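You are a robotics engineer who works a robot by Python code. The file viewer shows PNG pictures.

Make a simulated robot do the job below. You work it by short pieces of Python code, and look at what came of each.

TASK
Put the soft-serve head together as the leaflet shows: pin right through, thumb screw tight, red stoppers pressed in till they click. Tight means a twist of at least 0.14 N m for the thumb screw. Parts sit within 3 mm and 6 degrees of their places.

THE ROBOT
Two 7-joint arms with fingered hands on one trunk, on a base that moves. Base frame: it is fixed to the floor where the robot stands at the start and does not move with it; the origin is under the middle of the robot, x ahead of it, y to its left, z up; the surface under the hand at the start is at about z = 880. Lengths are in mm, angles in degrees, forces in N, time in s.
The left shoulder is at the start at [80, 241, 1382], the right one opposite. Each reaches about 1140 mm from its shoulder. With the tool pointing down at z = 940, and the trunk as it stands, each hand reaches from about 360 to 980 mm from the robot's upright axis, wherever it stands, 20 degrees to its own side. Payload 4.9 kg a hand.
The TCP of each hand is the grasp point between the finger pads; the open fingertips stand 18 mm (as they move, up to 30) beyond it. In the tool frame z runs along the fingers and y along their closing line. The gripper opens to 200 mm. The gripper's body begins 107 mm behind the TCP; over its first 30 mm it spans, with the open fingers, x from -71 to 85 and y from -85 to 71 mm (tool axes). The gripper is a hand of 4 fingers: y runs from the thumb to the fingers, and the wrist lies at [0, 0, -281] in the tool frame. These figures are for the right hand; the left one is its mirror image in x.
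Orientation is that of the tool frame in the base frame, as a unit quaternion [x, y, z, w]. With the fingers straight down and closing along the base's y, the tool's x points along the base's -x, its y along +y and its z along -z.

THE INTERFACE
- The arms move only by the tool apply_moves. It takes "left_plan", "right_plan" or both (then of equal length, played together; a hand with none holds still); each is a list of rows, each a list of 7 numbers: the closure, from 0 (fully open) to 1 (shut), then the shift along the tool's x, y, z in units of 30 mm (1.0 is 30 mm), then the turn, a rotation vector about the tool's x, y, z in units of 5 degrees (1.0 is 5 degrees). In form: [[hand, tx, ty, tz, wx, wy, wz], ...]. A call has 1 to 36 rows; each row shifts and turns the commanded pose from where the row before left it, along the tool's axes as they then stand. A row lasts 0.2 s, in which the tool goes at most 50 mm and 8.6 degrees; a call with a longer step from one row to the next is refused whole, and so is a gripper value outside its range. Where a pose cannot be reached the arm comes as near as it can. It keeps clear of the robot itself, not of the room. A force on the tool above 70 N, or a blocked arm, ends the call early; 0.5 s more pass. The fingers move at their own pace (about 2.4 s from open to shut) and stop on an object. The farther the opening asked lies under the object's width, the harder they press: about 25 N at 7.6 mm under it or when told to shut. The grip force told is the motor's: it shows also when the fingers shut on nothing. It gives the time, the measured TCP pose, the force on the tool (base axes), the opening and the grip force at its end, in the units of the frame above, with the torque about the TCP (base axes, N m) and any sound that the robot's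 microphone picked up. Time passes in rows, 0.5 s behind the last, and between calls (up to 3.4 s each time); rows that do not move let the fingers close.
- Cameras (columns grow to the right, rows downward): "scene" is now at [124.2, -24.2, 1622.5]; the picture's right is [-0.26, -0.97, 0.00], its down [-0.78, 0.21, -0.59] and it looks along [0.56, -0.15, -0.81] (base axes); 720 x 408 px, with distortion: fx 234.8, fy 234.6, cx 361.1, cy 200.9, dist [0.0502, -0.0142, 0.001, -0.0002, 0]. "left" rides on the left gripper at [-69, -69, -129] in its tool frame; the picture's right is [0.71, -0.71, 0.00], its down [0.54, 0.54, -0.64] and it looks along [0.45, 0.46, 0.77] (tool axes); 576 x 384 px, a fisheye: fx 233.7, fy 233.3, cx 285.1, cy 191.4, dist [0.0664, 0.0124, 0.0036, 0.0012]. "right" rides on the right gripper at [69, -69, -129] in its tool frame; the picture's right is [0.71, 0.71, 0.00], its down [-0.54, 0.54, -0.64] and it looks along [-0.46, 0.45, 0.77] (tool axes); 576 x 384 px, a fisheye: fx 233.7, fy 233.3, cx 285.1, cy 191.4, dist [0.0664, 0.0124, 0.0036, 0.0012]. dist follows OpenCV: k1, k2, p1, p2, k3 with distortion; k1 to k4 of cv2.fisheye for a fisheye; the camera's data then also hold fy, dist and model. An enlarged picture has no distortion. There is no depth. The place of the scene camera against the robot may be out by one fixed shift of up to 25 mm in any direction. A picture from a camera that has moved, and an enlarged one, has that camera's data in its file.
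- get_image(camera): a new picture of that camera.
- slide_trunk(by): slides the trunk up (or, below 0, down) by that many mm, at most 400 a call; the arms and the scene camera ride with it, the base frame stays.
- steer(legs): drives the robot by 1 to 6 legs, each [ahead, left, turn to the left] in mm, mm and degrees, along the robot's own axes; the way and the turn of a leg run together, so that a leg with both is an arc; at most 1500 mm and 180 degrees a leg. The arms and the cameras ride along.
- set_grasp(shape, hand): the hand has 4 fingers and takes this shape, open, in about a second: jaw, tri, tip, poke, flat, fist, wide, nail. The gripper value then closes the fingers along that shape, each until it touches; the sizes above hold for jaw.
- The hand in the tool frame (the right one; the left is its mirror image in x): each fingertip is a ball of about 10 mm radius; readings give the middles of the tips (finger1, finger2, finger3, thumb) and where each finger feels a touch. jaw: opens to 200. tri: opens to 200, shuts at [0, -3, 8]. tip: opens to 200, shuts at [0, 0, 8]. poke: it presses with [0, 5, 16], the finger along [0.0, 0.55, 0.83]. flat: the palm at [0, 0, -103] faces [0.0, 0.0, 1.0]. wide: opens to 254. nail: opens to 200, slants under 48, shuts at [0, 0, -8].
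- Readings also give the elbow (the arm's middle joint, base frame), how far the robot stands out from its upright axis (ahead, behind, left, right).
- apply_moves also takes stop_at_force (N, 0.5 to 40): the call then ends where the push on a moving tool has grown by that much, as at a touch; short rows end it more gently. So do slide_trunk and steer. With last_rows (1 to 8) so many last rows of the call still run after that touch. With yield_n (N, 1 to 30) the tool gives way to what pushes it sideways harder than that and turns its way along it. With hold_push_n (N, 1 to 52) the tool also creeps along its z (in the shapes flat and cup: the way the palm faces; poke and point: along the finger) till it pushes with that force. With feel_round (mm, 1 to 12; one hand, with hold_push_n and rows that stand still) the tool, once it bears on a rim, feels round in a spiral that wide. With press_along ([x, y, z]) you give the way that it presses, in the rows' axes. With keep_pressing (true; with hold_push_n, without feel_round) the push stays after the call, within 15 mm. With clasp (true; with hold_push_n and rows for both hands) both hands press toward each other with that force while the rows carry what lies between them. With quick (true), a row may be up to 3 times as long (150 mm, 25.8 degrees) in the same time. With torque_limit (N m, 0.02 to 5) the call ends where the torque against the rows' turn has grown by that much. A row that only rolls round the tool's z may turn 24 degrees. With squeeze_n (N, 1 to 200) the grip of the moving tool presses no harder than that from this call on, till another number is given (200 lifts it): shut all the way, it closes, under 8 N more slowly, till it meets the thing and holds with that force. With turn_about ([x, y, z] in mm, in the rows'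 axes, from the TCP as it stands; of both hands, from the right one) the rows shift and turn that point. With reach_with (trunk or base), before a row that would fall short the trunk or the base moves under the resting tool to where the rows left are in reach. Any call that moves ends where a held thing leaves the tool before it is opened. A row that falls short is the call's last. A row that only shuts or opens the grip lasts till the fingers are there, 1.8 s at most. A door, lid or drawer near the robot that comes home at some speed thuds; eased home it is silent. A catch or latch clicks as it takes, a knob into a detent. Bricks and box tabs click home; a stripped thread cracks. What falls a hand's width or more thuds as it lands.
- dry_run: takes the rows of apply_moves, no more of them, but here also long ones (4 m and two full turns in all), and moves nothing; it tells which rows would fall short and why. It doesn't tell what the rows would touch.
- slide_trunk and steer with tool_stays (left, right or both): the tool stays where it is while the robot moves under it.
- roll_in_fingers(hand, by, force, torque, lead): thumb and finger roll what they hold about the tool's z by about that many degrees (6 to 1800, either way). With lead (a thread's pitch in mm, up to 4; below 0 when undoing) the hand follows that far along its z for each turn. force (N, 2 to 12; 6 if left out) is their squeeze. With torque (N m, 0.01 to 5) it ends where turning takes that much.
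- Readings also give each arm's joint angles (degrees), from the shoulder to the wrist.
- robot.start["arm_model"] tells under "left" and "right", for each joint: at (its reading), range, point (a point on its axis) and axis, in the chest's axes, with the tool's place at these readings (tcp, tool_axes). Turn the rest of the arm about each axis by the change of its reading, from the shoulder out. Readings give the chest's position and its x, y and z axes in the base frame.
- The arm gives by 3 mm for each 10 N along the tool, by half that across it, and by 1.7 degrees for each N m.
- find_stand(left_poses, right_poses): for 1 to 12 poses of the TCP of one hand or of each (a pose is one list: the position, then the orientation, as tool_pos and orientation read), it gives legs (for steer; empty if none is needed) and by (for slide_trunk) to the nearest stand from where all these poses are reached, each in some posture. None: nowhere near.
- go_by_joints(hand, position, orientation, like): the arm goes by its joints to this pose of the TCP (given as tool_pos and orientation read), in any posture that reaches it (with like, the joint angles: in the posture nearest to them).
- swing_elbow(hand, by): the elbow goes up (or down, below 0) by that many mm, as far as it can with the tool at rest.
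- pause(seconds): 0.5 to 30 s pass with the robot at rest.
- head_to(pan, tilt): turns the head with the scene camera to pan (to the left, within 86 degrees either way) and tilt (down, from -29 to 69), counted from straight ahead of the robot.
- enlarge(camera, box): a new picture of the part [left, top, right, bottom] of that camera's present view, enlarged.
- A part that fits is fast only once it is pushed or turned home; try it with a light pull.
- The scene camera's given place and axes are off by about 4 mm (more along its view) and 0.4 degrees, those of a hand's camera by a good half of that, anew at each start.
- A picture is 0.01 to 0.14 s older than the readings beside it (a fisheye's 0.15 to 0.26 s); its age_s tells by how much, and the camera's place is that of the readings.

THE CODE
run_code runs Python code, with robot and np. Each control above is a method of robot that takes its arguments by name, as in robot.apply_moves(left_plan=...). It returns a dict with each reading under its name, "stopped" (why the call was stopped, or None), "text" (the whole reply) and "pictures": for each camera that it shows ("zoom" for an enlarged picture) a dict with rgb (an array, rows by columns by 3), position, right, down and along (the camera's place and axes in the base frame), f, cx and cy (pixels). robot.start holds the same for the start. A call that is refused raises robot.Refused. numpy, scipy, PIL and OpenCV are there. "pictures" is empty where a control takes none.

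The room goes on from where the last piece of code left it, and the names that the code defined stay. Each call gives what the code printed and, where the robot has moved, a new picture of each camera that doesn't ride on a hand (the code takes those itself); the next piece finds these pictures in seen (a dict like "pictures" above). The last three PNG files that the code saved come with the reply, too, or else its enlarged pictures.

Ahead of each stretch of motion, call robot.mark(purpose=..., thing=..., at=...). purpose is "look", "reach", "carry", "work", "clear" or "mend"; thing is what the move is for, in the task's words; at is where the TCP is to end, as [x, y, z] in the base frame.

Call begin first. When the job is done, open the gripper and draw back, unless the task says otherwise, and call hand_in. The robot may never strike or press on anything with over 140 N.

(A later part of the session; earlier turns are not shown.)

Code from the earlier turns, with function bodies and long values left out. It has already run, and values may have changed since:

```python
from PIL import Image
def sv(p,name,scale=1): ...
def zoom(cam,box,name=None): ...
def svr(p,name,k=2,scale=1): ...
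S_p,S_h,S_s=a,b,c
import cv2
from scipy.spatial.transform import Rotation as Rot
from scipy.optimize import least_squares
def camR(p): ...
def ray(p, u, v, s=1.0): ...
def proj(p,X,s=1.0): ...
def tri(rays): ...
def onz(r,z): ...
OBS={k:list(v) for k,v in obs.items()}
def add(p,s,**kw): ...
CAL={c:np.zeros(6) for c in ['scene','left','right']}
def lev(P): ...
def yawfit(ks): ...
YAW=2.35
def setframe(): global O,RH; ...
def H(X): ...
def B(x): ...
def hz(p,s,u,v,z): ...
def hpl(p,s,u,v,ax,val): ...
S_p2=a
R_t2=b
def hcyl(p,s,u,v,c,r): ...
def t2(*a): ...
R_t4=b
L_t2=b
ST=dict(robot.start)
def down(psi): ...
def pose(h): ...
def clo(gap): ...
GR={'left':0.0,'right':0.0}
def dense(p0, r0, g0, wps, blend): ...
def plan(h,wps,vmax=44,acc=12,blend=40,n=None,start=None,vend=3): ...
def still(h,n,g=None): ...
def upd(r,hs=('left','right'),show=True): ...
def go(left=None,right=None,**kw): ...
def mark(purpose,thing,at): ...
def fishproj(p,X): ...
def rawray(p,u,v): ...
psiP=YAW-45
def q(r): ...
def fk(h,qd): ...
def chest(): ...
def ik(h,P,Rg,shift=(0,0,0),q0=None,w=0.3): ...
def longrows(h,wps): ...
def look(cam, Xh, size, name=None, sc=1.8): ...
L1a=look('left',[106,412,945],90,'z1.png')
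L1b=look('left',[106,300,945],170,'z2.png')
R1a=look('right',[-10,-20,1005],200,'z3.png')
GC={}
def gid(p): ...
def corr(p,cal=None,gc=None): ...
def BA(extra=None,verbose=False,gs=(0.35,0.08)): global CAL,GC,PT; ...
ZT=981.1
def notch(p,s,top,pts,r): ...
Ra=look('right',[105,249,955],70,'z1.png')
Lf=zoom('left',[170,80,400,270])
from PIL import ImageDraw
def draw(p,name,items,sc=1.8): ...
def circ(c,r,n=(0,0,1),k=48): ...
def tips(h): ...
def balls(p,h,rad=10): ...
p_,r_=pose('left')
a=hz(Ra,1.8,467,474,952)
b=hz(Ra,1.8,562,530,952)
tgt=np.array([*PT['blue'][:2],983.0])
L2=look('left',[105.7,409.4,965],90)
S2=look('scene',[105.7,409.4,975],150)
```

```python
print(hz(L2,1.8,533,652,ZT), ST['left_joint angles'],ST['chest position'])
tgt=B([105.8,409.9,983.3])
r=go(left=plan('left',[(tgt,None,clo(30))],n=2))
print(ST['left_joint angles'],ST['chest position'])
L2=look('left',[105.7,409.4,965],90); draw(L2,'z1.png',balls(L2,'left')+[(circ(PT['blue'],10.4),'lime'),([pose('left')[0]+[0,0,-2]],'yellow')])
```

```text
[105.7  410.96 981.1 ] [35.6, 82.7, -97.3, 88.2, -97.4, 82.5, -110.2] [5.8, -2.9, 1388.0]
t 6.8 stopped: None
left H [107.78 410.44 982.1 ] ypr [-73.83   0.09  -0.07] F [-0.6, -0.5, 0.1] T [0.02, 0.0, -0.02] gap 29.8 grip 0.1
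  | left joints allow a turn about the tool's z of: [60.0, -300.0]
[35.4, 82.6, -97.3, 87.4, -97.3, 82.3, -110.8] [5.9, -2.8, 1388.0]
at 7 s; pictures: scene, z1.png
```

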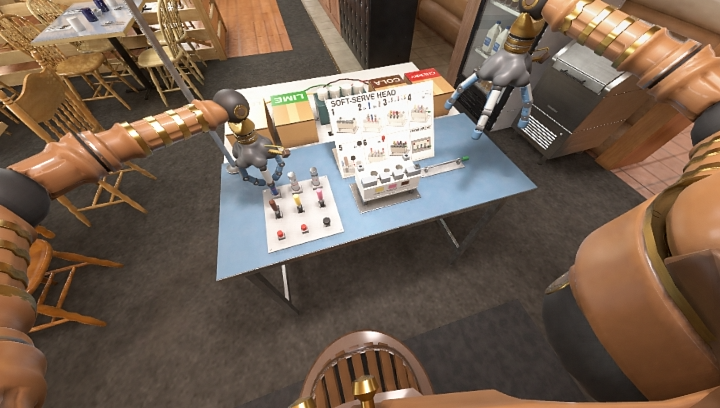

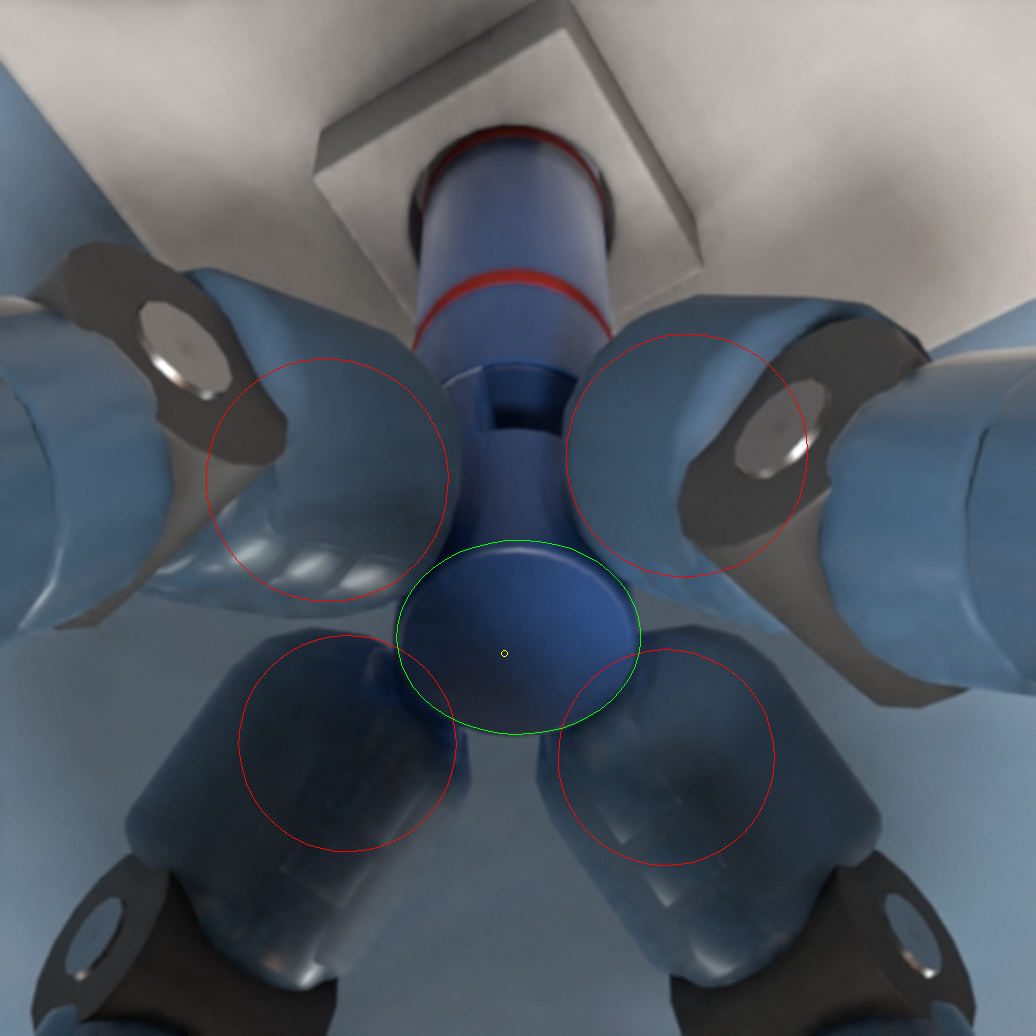

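```python
CMD={'left':(np.array([749.7,161.3,982.6]),down(psiP-31)),'right':(pose('right')[0]+[1,-0.5,-0.4],down(YAW+45))}
_plan=plan
def plan(h,wps,**kw):
    kw.setdefault('start',CMD[h]); return _plan(h,wps,**kw)
def integ(h,rows):
    p,r=CMD[h]
    for w in rows:
        p=p+r.apply(np.array(w[1:4])*30); r=r*Rot.from_rotvec(np.radians(np.array(w[4:7])*5))
    return p,r
def go(left=None,right=None,**kw):
    a={}
    if left is not None and right is not None:
        n=max(len(left),len(right)); left=left+[[left[-1][0]]+[0]*6]*(n-len(left)); right=right+[[right[-1][0]]+[0]*6]*(n-len(right))
    if left is not None: a['left_plan']=left
    if right is not None: a['right_plan']=right
    r=robot.apply_moves(**a,**kw)
    hs=[h for h,x in(('left',left),('right',right)) if x is not None]
    upd(r,hs)
    for h,x in(('left',left),('right',right)):
        if x is None: continue
        GR[h]=x[-1][0]; full=integ(h,x)
        if r['stopped'] or any(k in kw for k in('hold_push_n','yield_n')):
            CMD[h]=(pose(h)[0],full[1] if (full[1].inv()*pose(h)[1]).magnitude()<0.012 else pose(h)[1]); print('  resync; planned end',H(full[0]))
        else: CMD[h]=full
        print('  cmd',H(CMD[h][0]),'read-cmd',H(pose(h)[0])-H(CMD[h][0]))
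    return r
mark('reach','blue piston',B([106.2,409.9,982.6]))
rows=plan('left',[(B([106.2,409.9,982.6]),None,clo(30))],n=1)+still('left',2,clo(11))
r=go(left=rows)
print(ST['left_fingertips'])
L2=look('left',[105.7,409.4,965],90); draw(L2,'z1.png',balls(L2,'left')+[(circ(PT['blue'],10.4),'lime'),([pose('left')[0]+[0,0,-2]],'yellow')])
```

```text
t 8.5 stopped: None
left H [106.29 410.8  982.1 ] ypr [-73.83   0.09  -0.07] F [-0.8, -0.3, -0.1] T [0.0, 0.0, 0.02] gap 18.9 grip 25.2
  | left_mean force: [-0.15, -0.15, 0.06]
  | left_touch: [[-10.0, -1.1, 7.4], [1.4, 10.7, 7.1], [9.8, -1.0, 6.9], [-0.2, -9.3, 6.7]]
  | right_mean force: [0.08, -0.04, 0.05]
  | left joints allow a turn about the tool's z of: [60.0, -300.0]
  cmd [106.2 409.9 982.6] read-cmd [ 0.09  0.9  -0.5 ]
[[-17.6, -0.8, 7.5], [0.2, 17.3, 7.6], [16.8, -0.1, 6.6], [0.3, -16.6, 6.7]]
at 9 s; pictures: scene, z1.png
```

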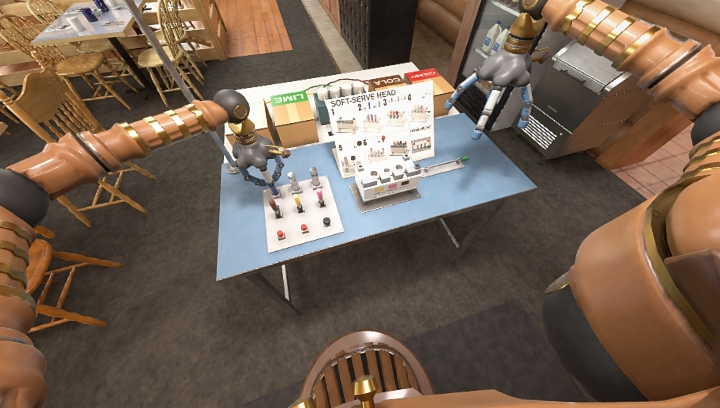

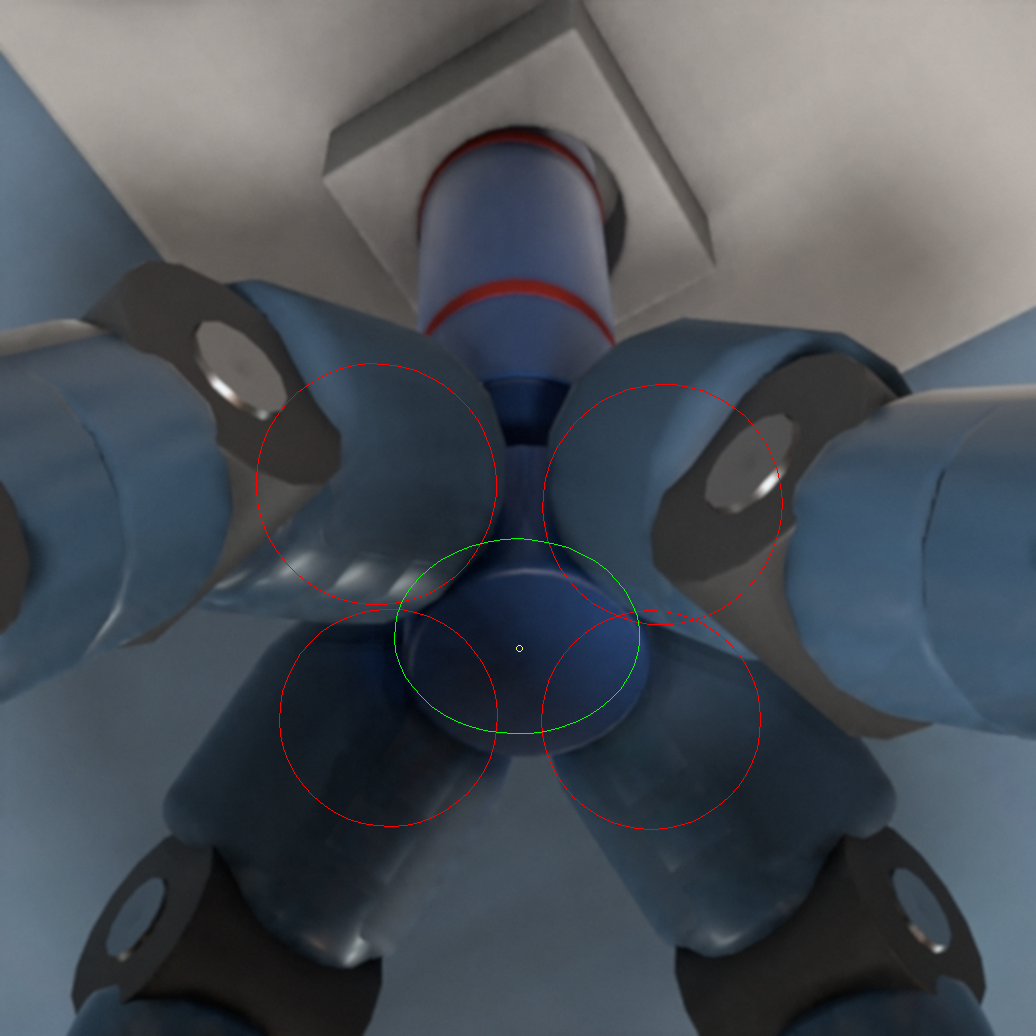

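```python
c0=H(CMD['left'][0]); ps=psiP-31+27
wps=[(B(c0+[0,0,35]),None,None),(B(c0+[0,0,135]),None,None),(B([10,60,1142]),down(ps),None),(B([0,0,1135]),None,None),(B([0,0,1108]),None,None)]
rows=plan('left',wps,acc=9,blend=[0,35,30,18])
print(len(rows))
mark('carry','blue piston',B([0,0,1108]))
r=go(left=rows+still('left',2))
La=look('left',[0,0,1010],110,'z1.png')
Sa=look('scene',[0,0,1040],200,'z2.png')
Ra=look('right',[0,0,1050],140,'z3.png')
```

```text
18
t 12.6 stopped: None
left H [  -0.07    1.82 1107.4 ] ypr [-46.52   0.11  -0.05] F [0.3, 0.3, -0.8] T [0.03, 0.0, -0.01] gap 18.7 grip 24.9
  | left_mean force: [0.03, -0.4, -0.65]
  | left_touch: [[-10.0, 0.6, 6.8], [1.1, 10.4, 6.8], [10.3, -0.8, 7.0], [0.5, -10.7, 6.7]]
  | right_mean force: [0.33, -0.43, 0.48]
  | left joints allow a turn about the tool's z of: [110.0, -230.0]
  cmd [   0.    0. 1108.] read-cmd [-0.07  1.82 -0.6 ]
at 13 s; pictures: scene, z1.png, z2.png, z3.png
```

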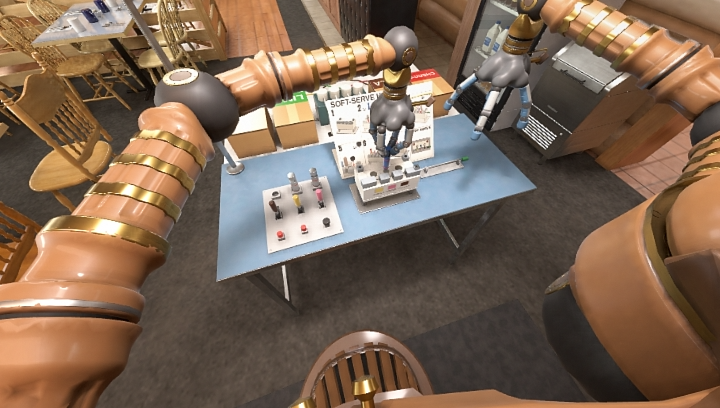

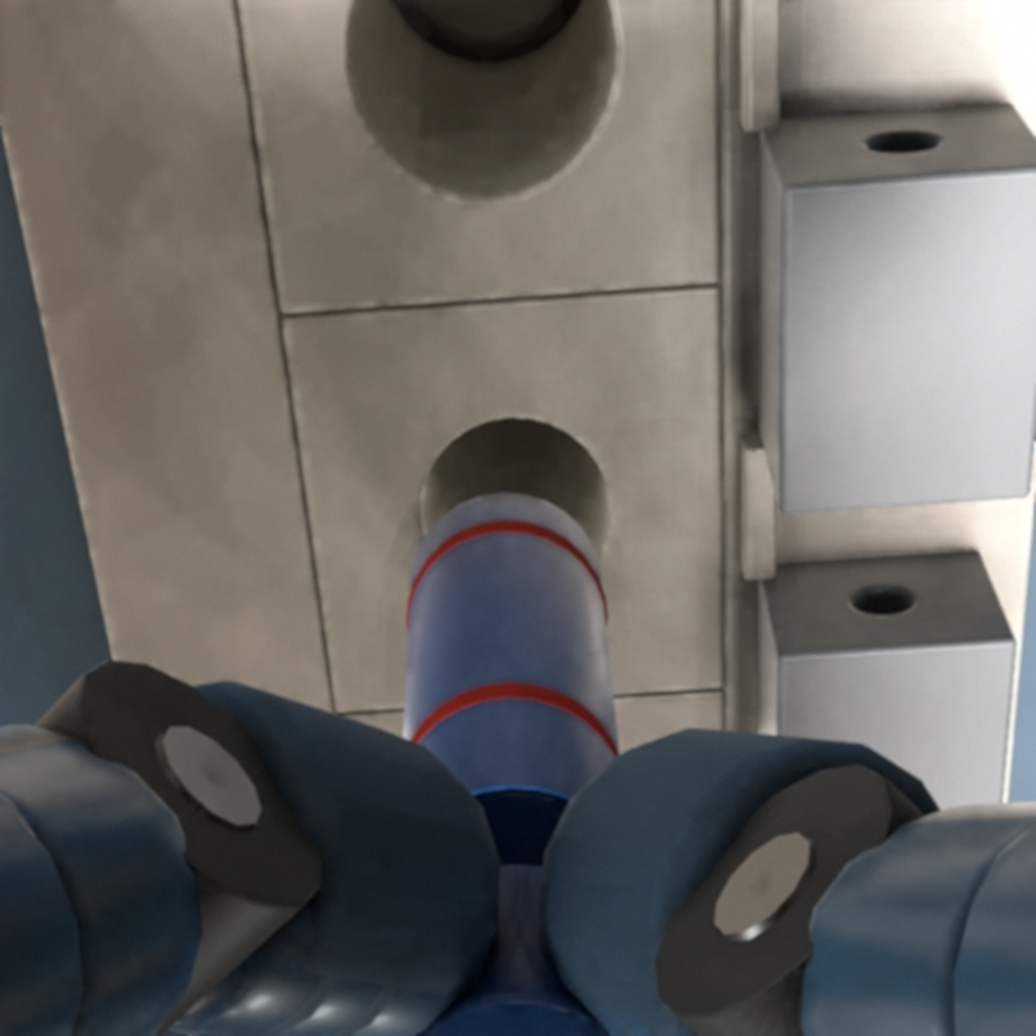

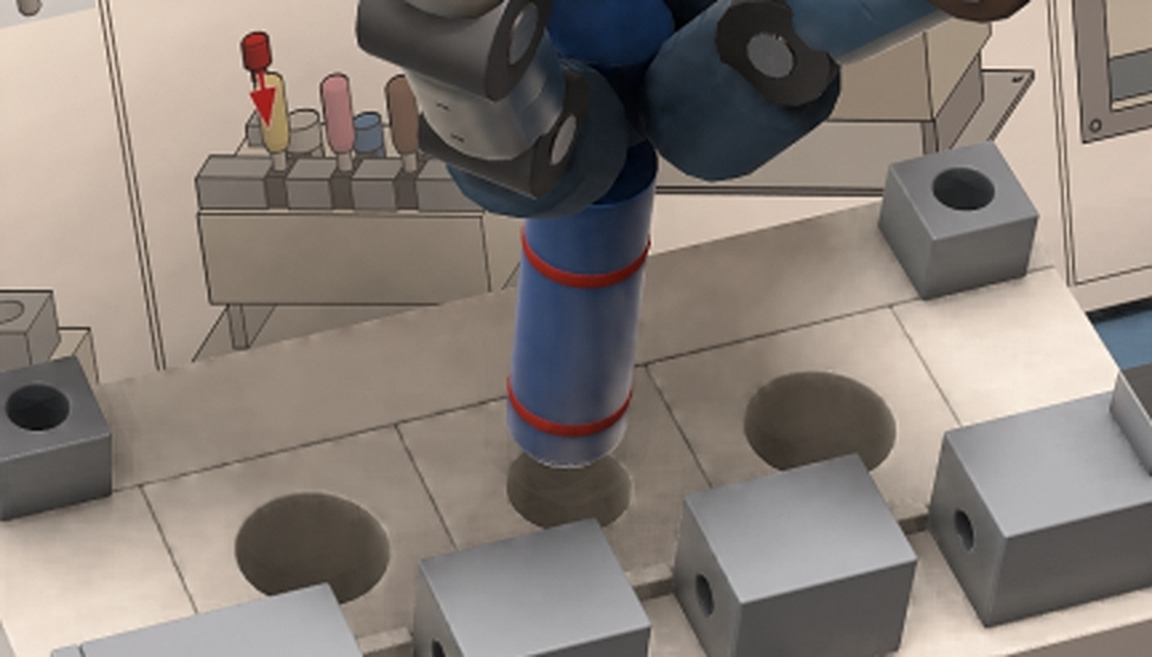

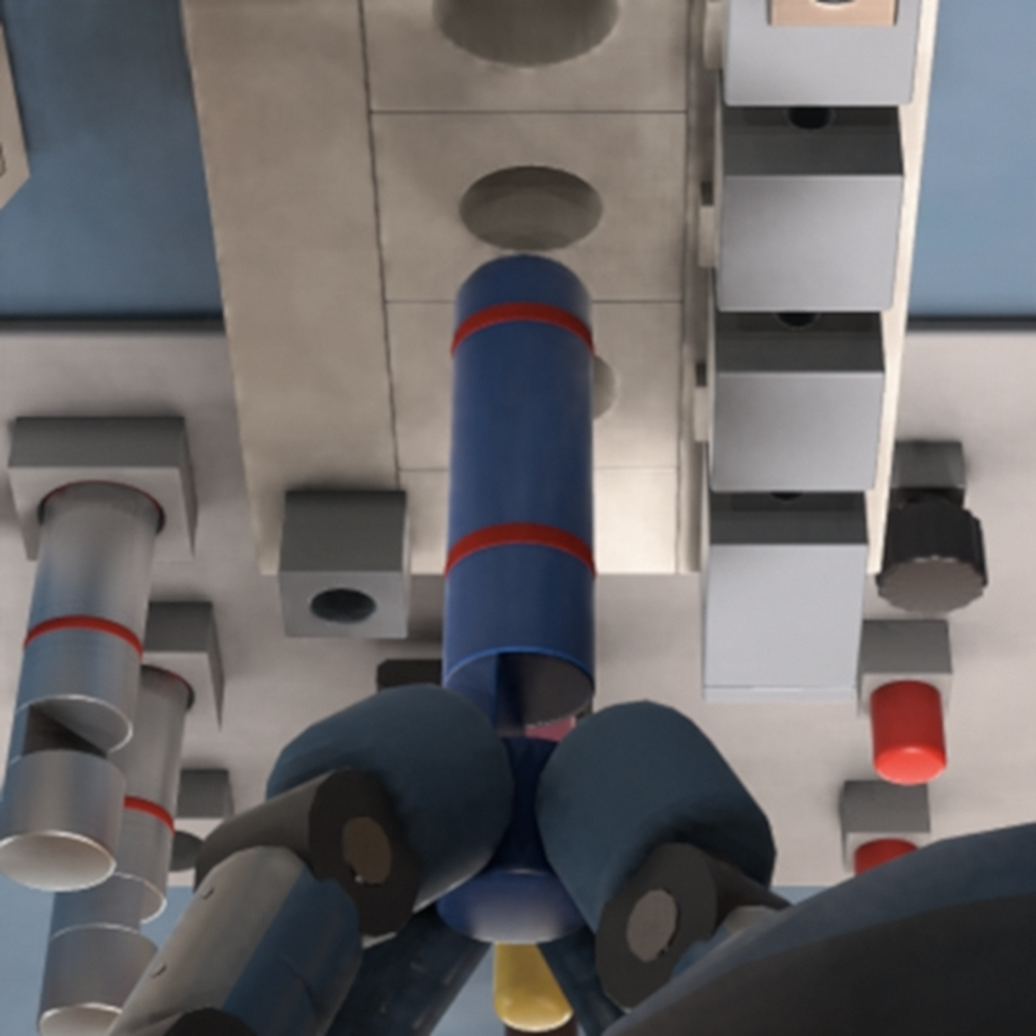

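```python
add(La,1.8,ln3=(282,316),ln2=(333,713),l3_br=(788,189),l3_bl=(783,513),l3_fl=(1030,496),l2_br=(779,657),l2_fr=(1014,641))
add(Sa,1.6,boreL=(312,548),boreR=(820,426),bR=(963,188),bL=(37,407),ln1=(141,486),ln2=(397,425),ln3=(647,365),ln4=(891,307),l3_bl=(686,496),l3_br=(859,455),l3_fr=(916,559),l3_fl=(741,603))
add(Ra,1.8,boreM=(531,207),ln3=(372,113),ln2=(386,301),ln1=(399,471),bL=(342,605),l3_br=(718,175),l3_fr=(903,176),l3_bl=(717,309),l3_fl=(891,309),l2_br=(712,373),l2_fr=(884,373))
for k in [k for k in OBS if k[:3] in('hb_','hm_','hr_')]: OBS.pop(k)
add(L1b,1.8,gright=(0,0)); OBS['gright'].pop()
YAW=2.25
BA(lev,gs=(0.7,0.1))
def redpts(p):
    im=np.asarray(p['rgb']).astype(float); r,g,b=im[...,0],im[...,1],im[...,2]
    m=(r>55)&(r>1.9*g)&(r>1.7*b); v,u=np.nonzero(m); return np.stack([u,v],1).astype(float)
from scipy.spatial import cKDTree
def ringfit(pics,c0,r,gate=2.5):
    c=np.array(c0,float); data=[(corr(p),redpts(p)) for p in pics]
    def arc(q,c):
        X=circ(B(c),r,k=360); n=X-B(c); vis=((q['position']-X)*n).sum(1)>0; return proj(q,X[vis])
    for g in (gate*2,gate,gate*.7):
        sel=[]
        for q,P in data:
            mm=np.linalg.norm(B(c)-q['position'])/q['f']; d,_=cKDTree(arc(q,c)).query(P); sel.append((q,P[d*mm<g],mm))
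        def res(c): return np.concatenate([cKDTree(arc(q,c)).query(P)[0]*mm/np.sqrt(max(len(P),1)) for q,P,mm in sel])
        from scipy.optimize import minimize
        s=minimize(lambda c:(res(c)**2).sum(),c,method='Nelder-Mead',options=dict(xatol=.02,fatol=1e-4,initial_simplex=c+np.vstack([np.zeros(3),np.eye(3)])));c=s.x
    return c,[len(x[1]) for x in sel],round(float(np.sqrt(s.fun/len(pics))),2)
lo=ringfit([La,Sa,Ra],[1,1,1023],10.6); hi=ringfit([La,Sa,Ra],[0,1,1060],10.6); print(lo,hi,H(PT['boreM']),H(pose('left')[0]))
for p,n,s in((La,'z1.png',1.8),(Sa,'z2.png',1.6),(Ra,'z3.png',1.8)):
    draw(p,n,[(circ(B(lo[0]),10.6),'lime'),(circ(B(hi[0]),10.6),'lime'),(circ(PT['boreM'],11.2),'yellow')],s)
```

```text
{'scene': array([-7.17,  6.99,  1.91,  0.01,  0.25, -0.31]), 'left': array([-0.1 , -2.96, -0.28, -0.11, -0.31, -0.06]), 'right': array([ 0.46,  1.65, -1.68,  0.01, -0.05,  0.01])} rms 0.535766954308742
sd [1.88 2.37 1.9  0.15 0.12 0.11 0.85 1.26 1.45 0.13 0.13 0.11 0.99 1.28 1.49 0.09 0.11 0.11] sd boreM [0.83 0.82 1.73]
left [ 656.5 -349.7 1237.5] [ 0.02  0.06  0.39  0.03 -0.07  0.03]
left [ 699.3   77.5 1169.8] [ 0.06 -0.52  0.12 -0.04 -0.02  0.02]
left [ 809.3   78.9 1413.4] [-0.09  0.1  -0.53 -0.    0.04 -0.06]
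right [ 621.2 -382.1 1308.1] [ 0.    0.44 -0.47  0.03 -0.01 -0.03]
right [ 662.1 -658.9 1300.2] [ 0.08  0.14  0.25 -0.02  0.   -0.  ]
right [ 662.1 -658.7 1300. ] [-0.03 -0.38  0.09 -0.   -0.01  0.04]
scene [ 123.5  -28.5 1628.1] [-0.09  0.02  0.01  0.    0.01  0.01]
scene [ 124.2  -24.2 1622.5] [ 0.08 -0.01 -0.01 -0.    0.01 -0.03]
O [ 658.85 -253.87    0.  ]
l3_br [ -28.25  -39.59 1025.  ] [0.6, 1.2, 0.7, 2.7, 2.0, 2.3, 4.6]
(array([   0.84,    1.71, 1026.1 ]), [496, 516, 667], 0.51) (array([   0.35,    1.94, 1062.07]), [825, 594, 811], 0.58) [   0.     0.  1001.1] [   0.05    2.77 1107.4 ]
at 13 s; pictures: z1.png, z2.png, z3.png
```

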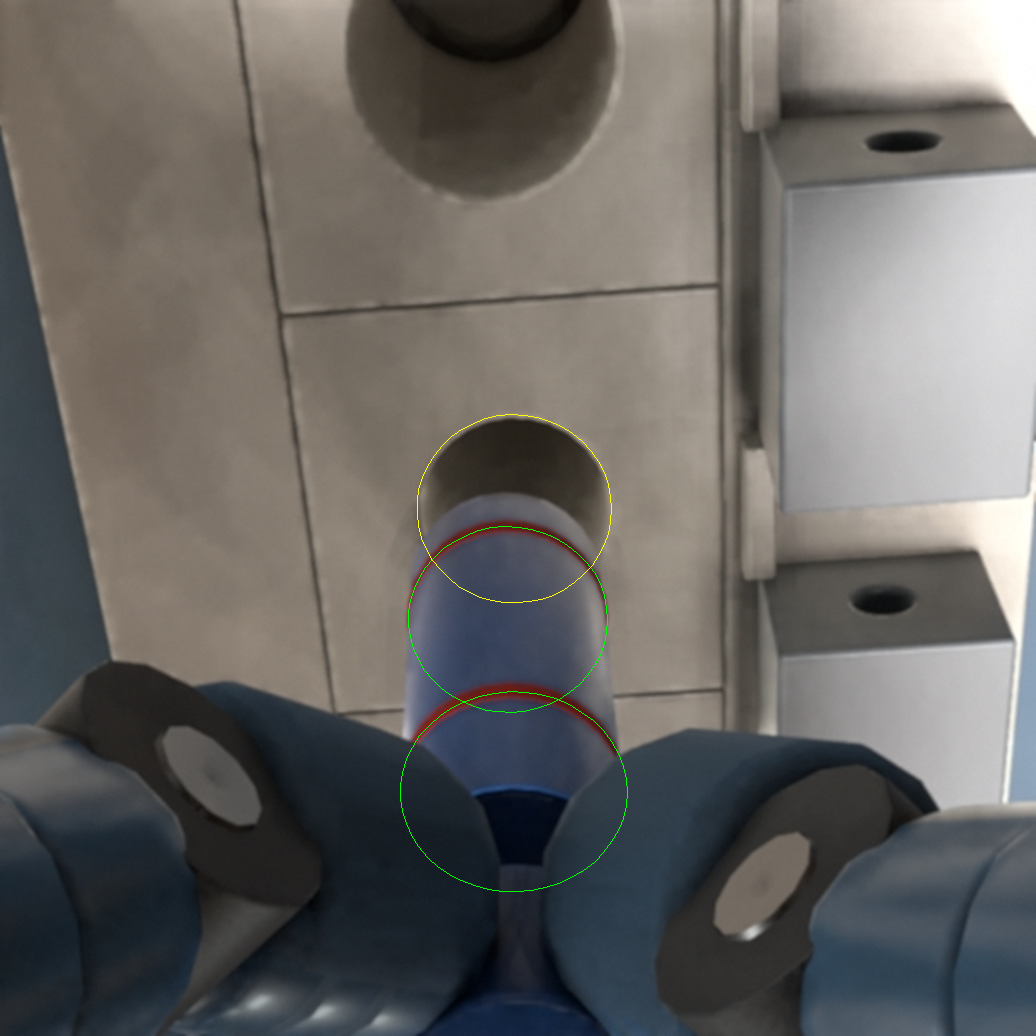

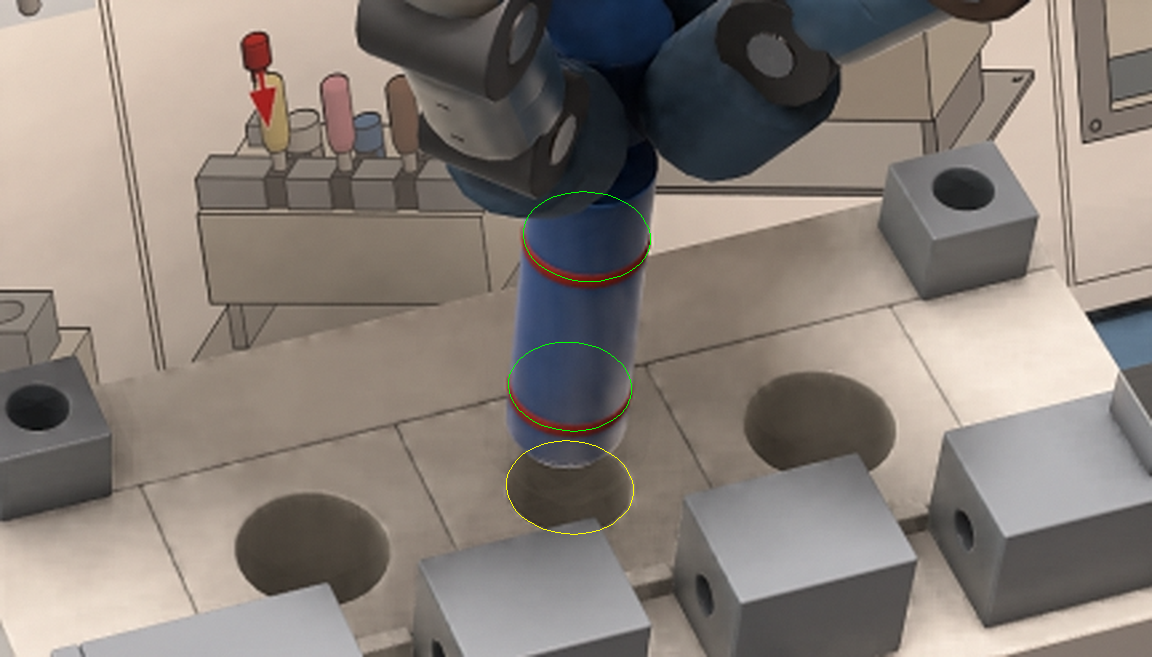

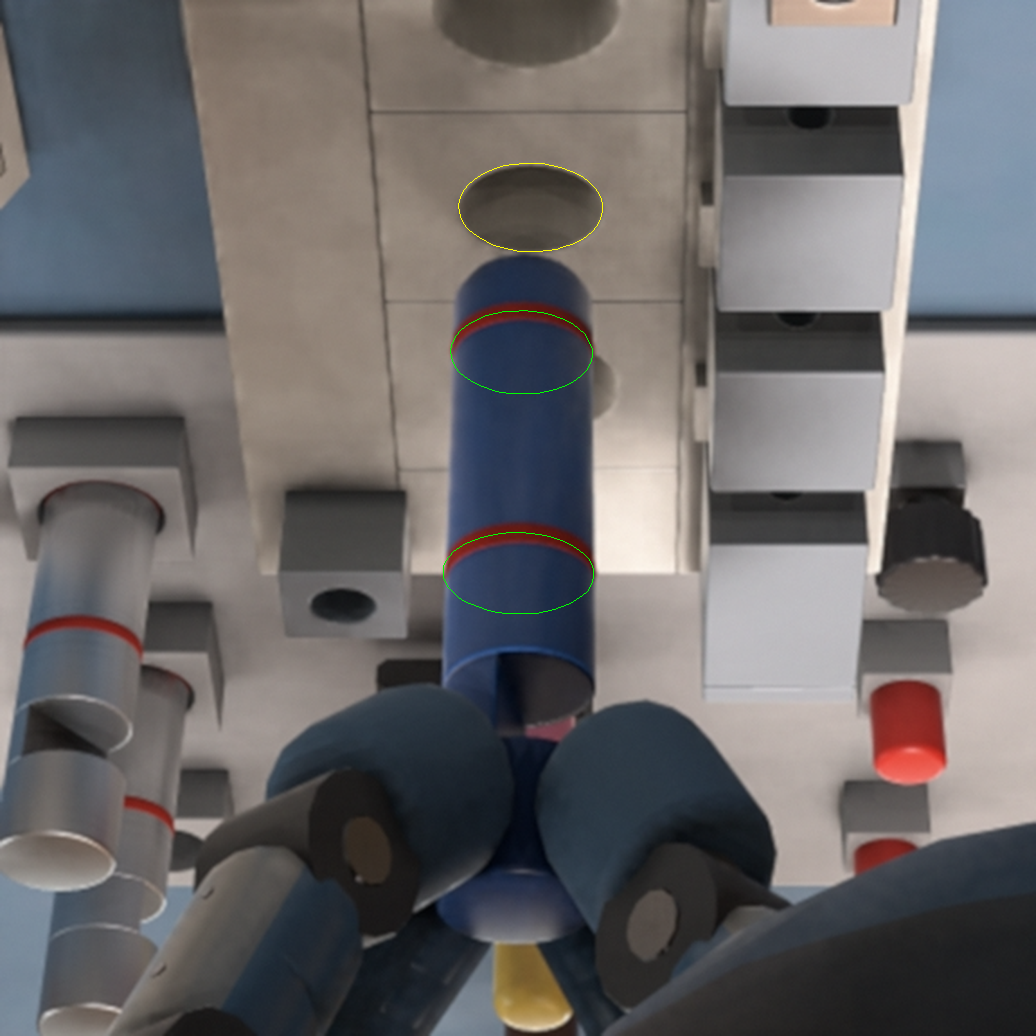

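```python
Rb=look('right',[0,2,1084],45,'z1.png')
print(Rb['f'])
```

```text
2148.8
at 13 s; pictures: z1.png
```

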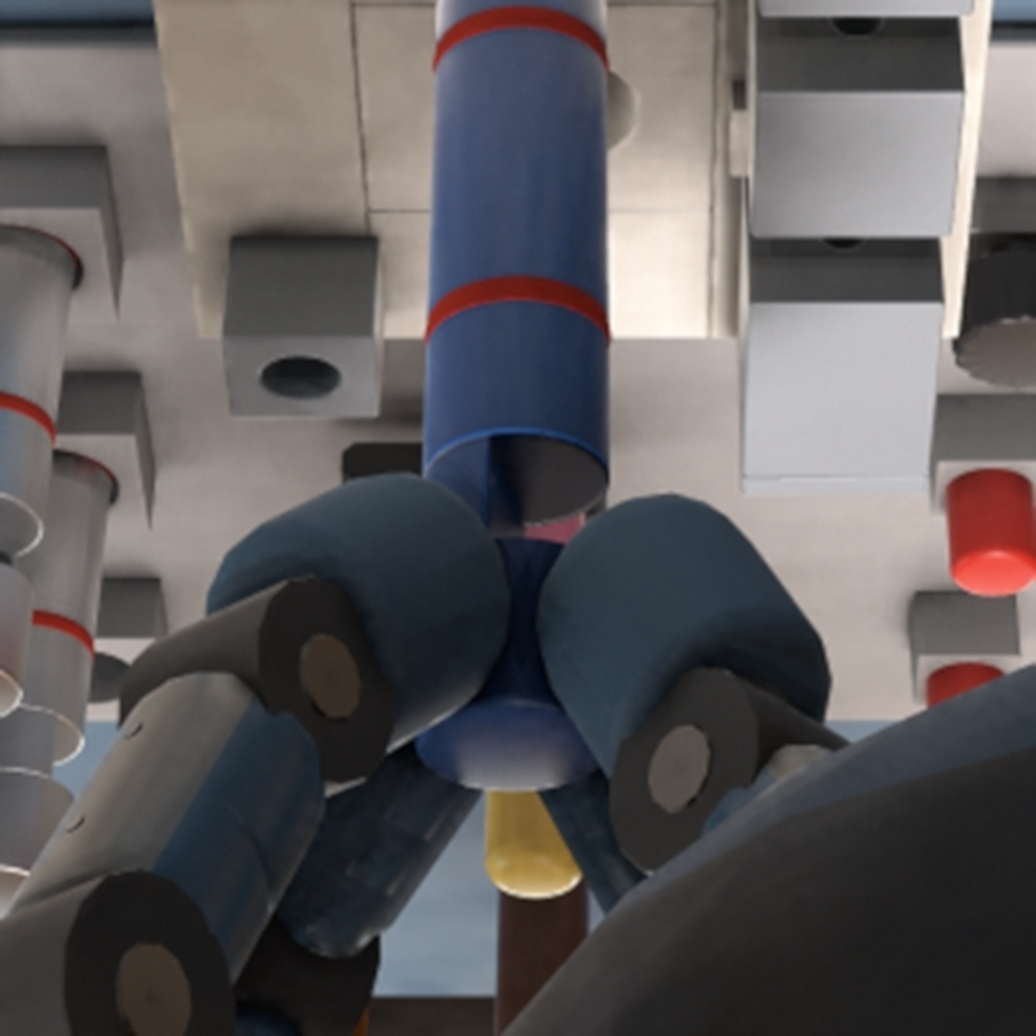

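```python
zf=1082.3
a=hz(Rb,1.8,490,435,zf);b=hz(Rb,1.8,524,524,zf);print(a,b,np.degrees(np.arctan2(*(b-a)[1::-1]))+90,hcyl(Rb,1.8,490,435,[0.1,2.05],10.35))
def corrected(h,pivot_h,shift,rotvec_deg):
    # turn the tool about a head-frame point, then shift it (head axes)
    p,r=CMD[h]; dR=Rot.from_rotvec(RH@np.radians(rotvec_deg)); pv=B(pivot_h)+(p-pose(h)[0])
    return pv+dR.apply(p-pv)+RH@np.array(shift,float), dR*r
p1,r1=corrected('left',[0.95,1.65,1014],[-0.9,-1.6,-7],[0.3,0.6,-8])
print(H(p1))
mark('carry','blue piston',p1+[0,0,-60])
r=go(left=plan('left',[(p1,r1,None)],n=3))
r=go(left=plan('left',[(p1+[0,0,-22],r1,None)],vmax=5,acc=4),stop_at_force=6)
```

```text
[   2.35  -12.8  1082.3 ] [  -1.03    6.11 1082.3 ] 190.116594023189 ang 283.6 z 1079.6 
[   0.33   -1.09 1101.01]
t 13.5 stopped: None
left H [  -0.08   -0.53 1101.1 ] ypr [-54.77   0.92  -0.47] F [-0.7, 0.0, -0.8] T [0.01, -0.01, -0.03] gap 18.7 grip 25.5
  | left_touch: [[-9.7, 0.6, 7.5], [1.7, 10.9, 7.8], [9.3, -0.6, 7.3], [0.2, -10.2, 7.0]]
  | left joints allow a turn about the tool's z of: [100.0, -240.0]
  cmd [   0.33   -1.09 1101.01] read-cmd [-0.41  0.56  0.09]
t 14.9 stopped: None
left H [  -0.76   -2.61 1078.7 ] ypr [-54.52   0.87  -0.32] F [0.1, 0.8, -0.2] T [0.08, 0.02, -0.03] gap 18.8 grip 25.0
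  | left_touch: [[-11.8, 0.5, 6.9], [0.5, 10.3, 7.2], [9.6, -0.4, 6.7], [-0.2, -9.9, 6.8]]
  | left joints allow a turn about the tool's z of: [100.0, -240.0]
  cmd [   0.33   -1.09 1079.01] read-cmd [-1.09 -1.51 -0.31]
at 15 s; pictures: scene
```

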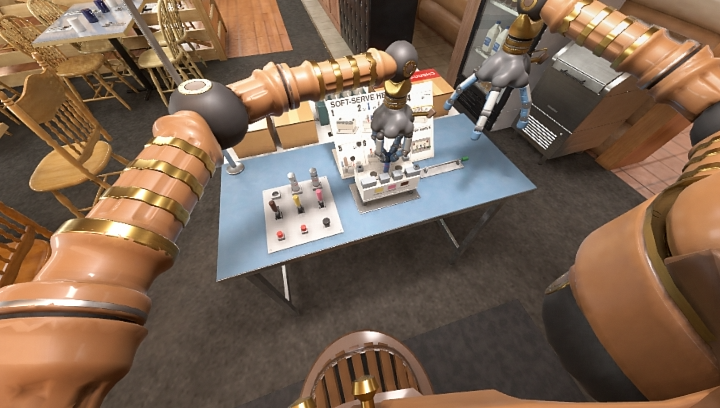

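```python
p=CMD['left'][0]
r=go(left=plan('left',[([p[0],p[1],1031],None,None)],vmax=5,acc=4),stop_at_force=5)
print(r['text'][-300:])
Ra=look('right',[0,0,1025],100,'z3.png'); Sa=look('scene',[0,0,1030],160,'z2.png')
```

```text
t 17.6 stopped: stopped in row 10 (left hand): the force on the tool changed by as much as was asked; the commanded pose now lies on the row's line, as far along as the tool got
left H [   0.36    0.25 1034.9 ] ypr [-54.52   0.87  -0.32] F [-0.8, 3.5, 1.6] T [0.08, 0.04, -0.04] gap 18.8 grip 24.7
  | left_touch: [[-10.2, 0.5, 6.4], [0.8, 11.3, 7.4], [10.4, -1.2, 6.8], [0.0, -9.7, 6.2]]
  | left joints allow a turn about the tool's z of: [100.0, -240.0]
  | stopped in row 10 (left hand): the force on the tool changed by as much as was asked; the commanded pose now lies on the row's line, as far along as the tool got
  resync; planned end [   0.33   -1.09 1031.  ]
  cmd [   0.36    0.25 1034.9 ] read-cmd [0. 0. 0.]
 position: [6.3, -4.5, 1391.1]
chest axes: [[1.0, 0.0, -0.0046], [0.0, 1.0, 0.0028], [0.0046, -0.0028, 1.0]]
head pan, tilt: [-15.1, 53.9]
stopped in row 10 (left hand): the force on the tool changed by as much as was asked; the commanded pose now lies on the row's line, as far along as the tool got
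at 18 s; pictures: scene, z3.png, z2.png
```

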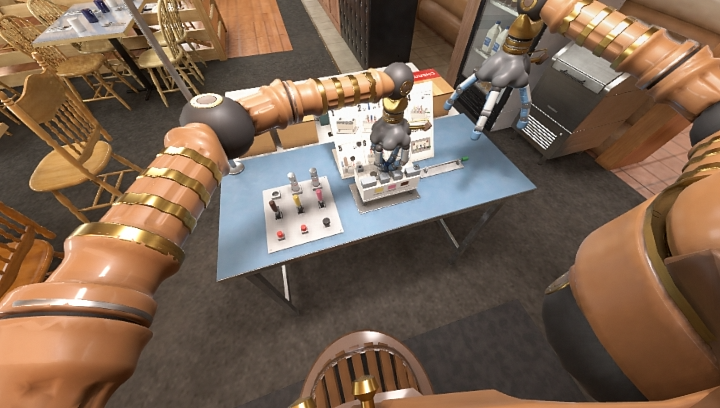

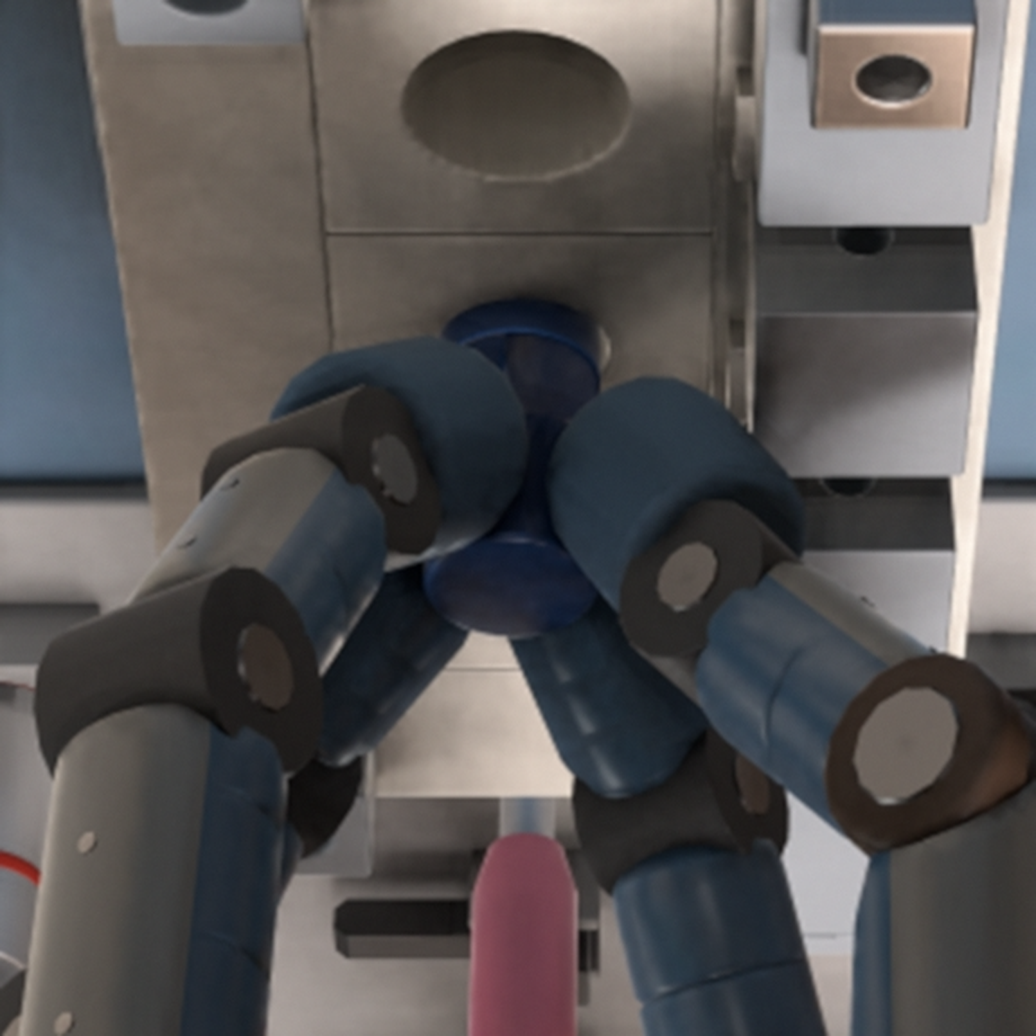

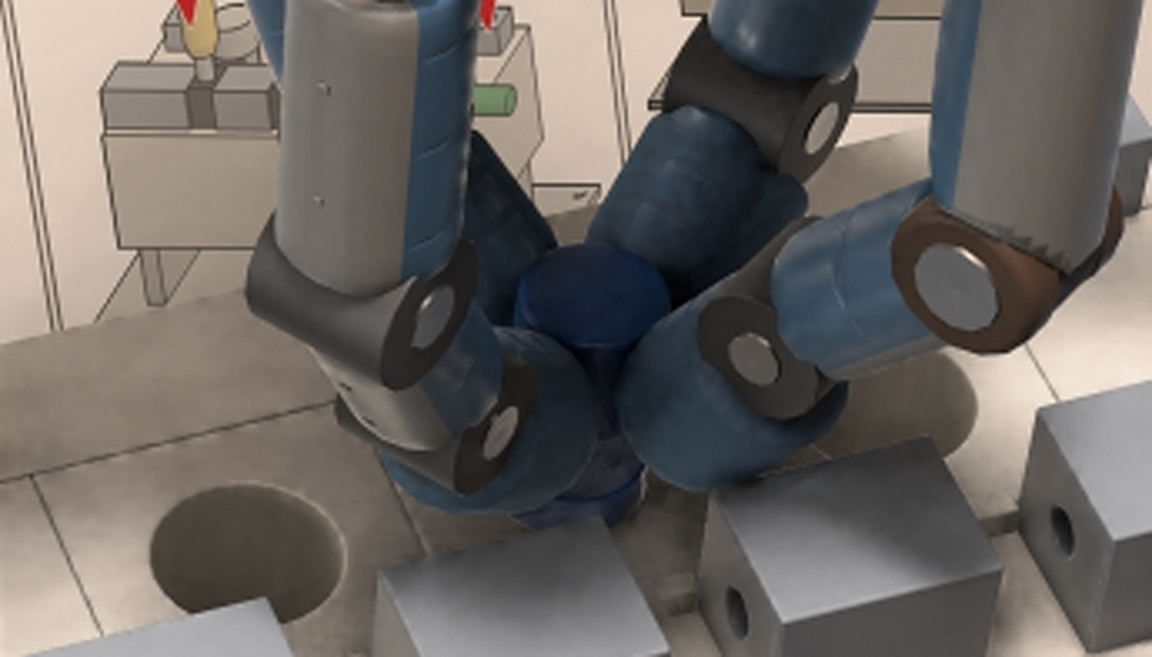

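```python
CMD['left']=(B([0.3,-0.8,1035.0]),CMD['left'][1])
c0=H(CMD['left'][0])
mark('clear','blue piston',B(c0+[0,0,45]))
r=go(left=still('left',1,clo(25))+plan('left',[(B(c0+[0,0,14]),None,clo(25))],n=2,vend=10))
g=H(PT['gmid']); print(g)
psg=psiP-51
mark('reach','grey piston',B([g[0],g[1],984]))
wps=[(B(c0+[0,0,55]),None,clo(46)),(B([g[0]-10,g[1]-40,1075]),down(psg),None),(B([g[0],g[1],1040]),None,None),(B([g[0],g[1],984]),None,None)]
r=go(left=plan('left',wps,acc=9,blend=[30,35,20])+still('left',2,clo(46)))
L2=look('left',[g[0],g[1],965],100); draw(L2,'z1.png',balls(L2,'left')+[(circ(PT['gmid'],12.8),'lime'),([pose('left')[0]+[0,0,-3]],'yellow')])
Ra=look('right',[0,0,1020],60,'z3.png'); Sa=look('scene',[0,0,1020],120,'z2.png')
```

```text
t 20.2 stopped: None
left H [   0.84   -2.67 1047.  ] ypr [-54.52   0.81  -0.42] F [-0.5, -0.2, 0.3] T [0.02, 0.0, 0.02] gap 24.2 grip 0.0
  | left joints allow a turn about the tool's z of: [100.0, -240.0]
  cmd [   0.3   -0.8 1049. ] read-cmd [ 0.54 -1.87 -2.  ]
[104.7  330.08 981.2 ]
t 23.7 stopped: None
left H [104.94 331.5  980.6 ] ypr [-93.89  -0.16   0.01] F [0.4, 0.1, -0.6] T [-0.02, 0.02, -0.02] gap 46.0 grip 0.0
  | left_mean force: [-0.23, -0.02, -0.58]
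  | right_mean force: [-0.02, 0.11, 0.12]
  | left joints allow a turn about the tool's z of: [40.0, -300.0]
  cmd [104.7  330.08 984.  ] read-cmd [ 0.24  1.42 -3.4 ]
at 24 s; pictures: scene, z1.png, z3.png, z2.png
```

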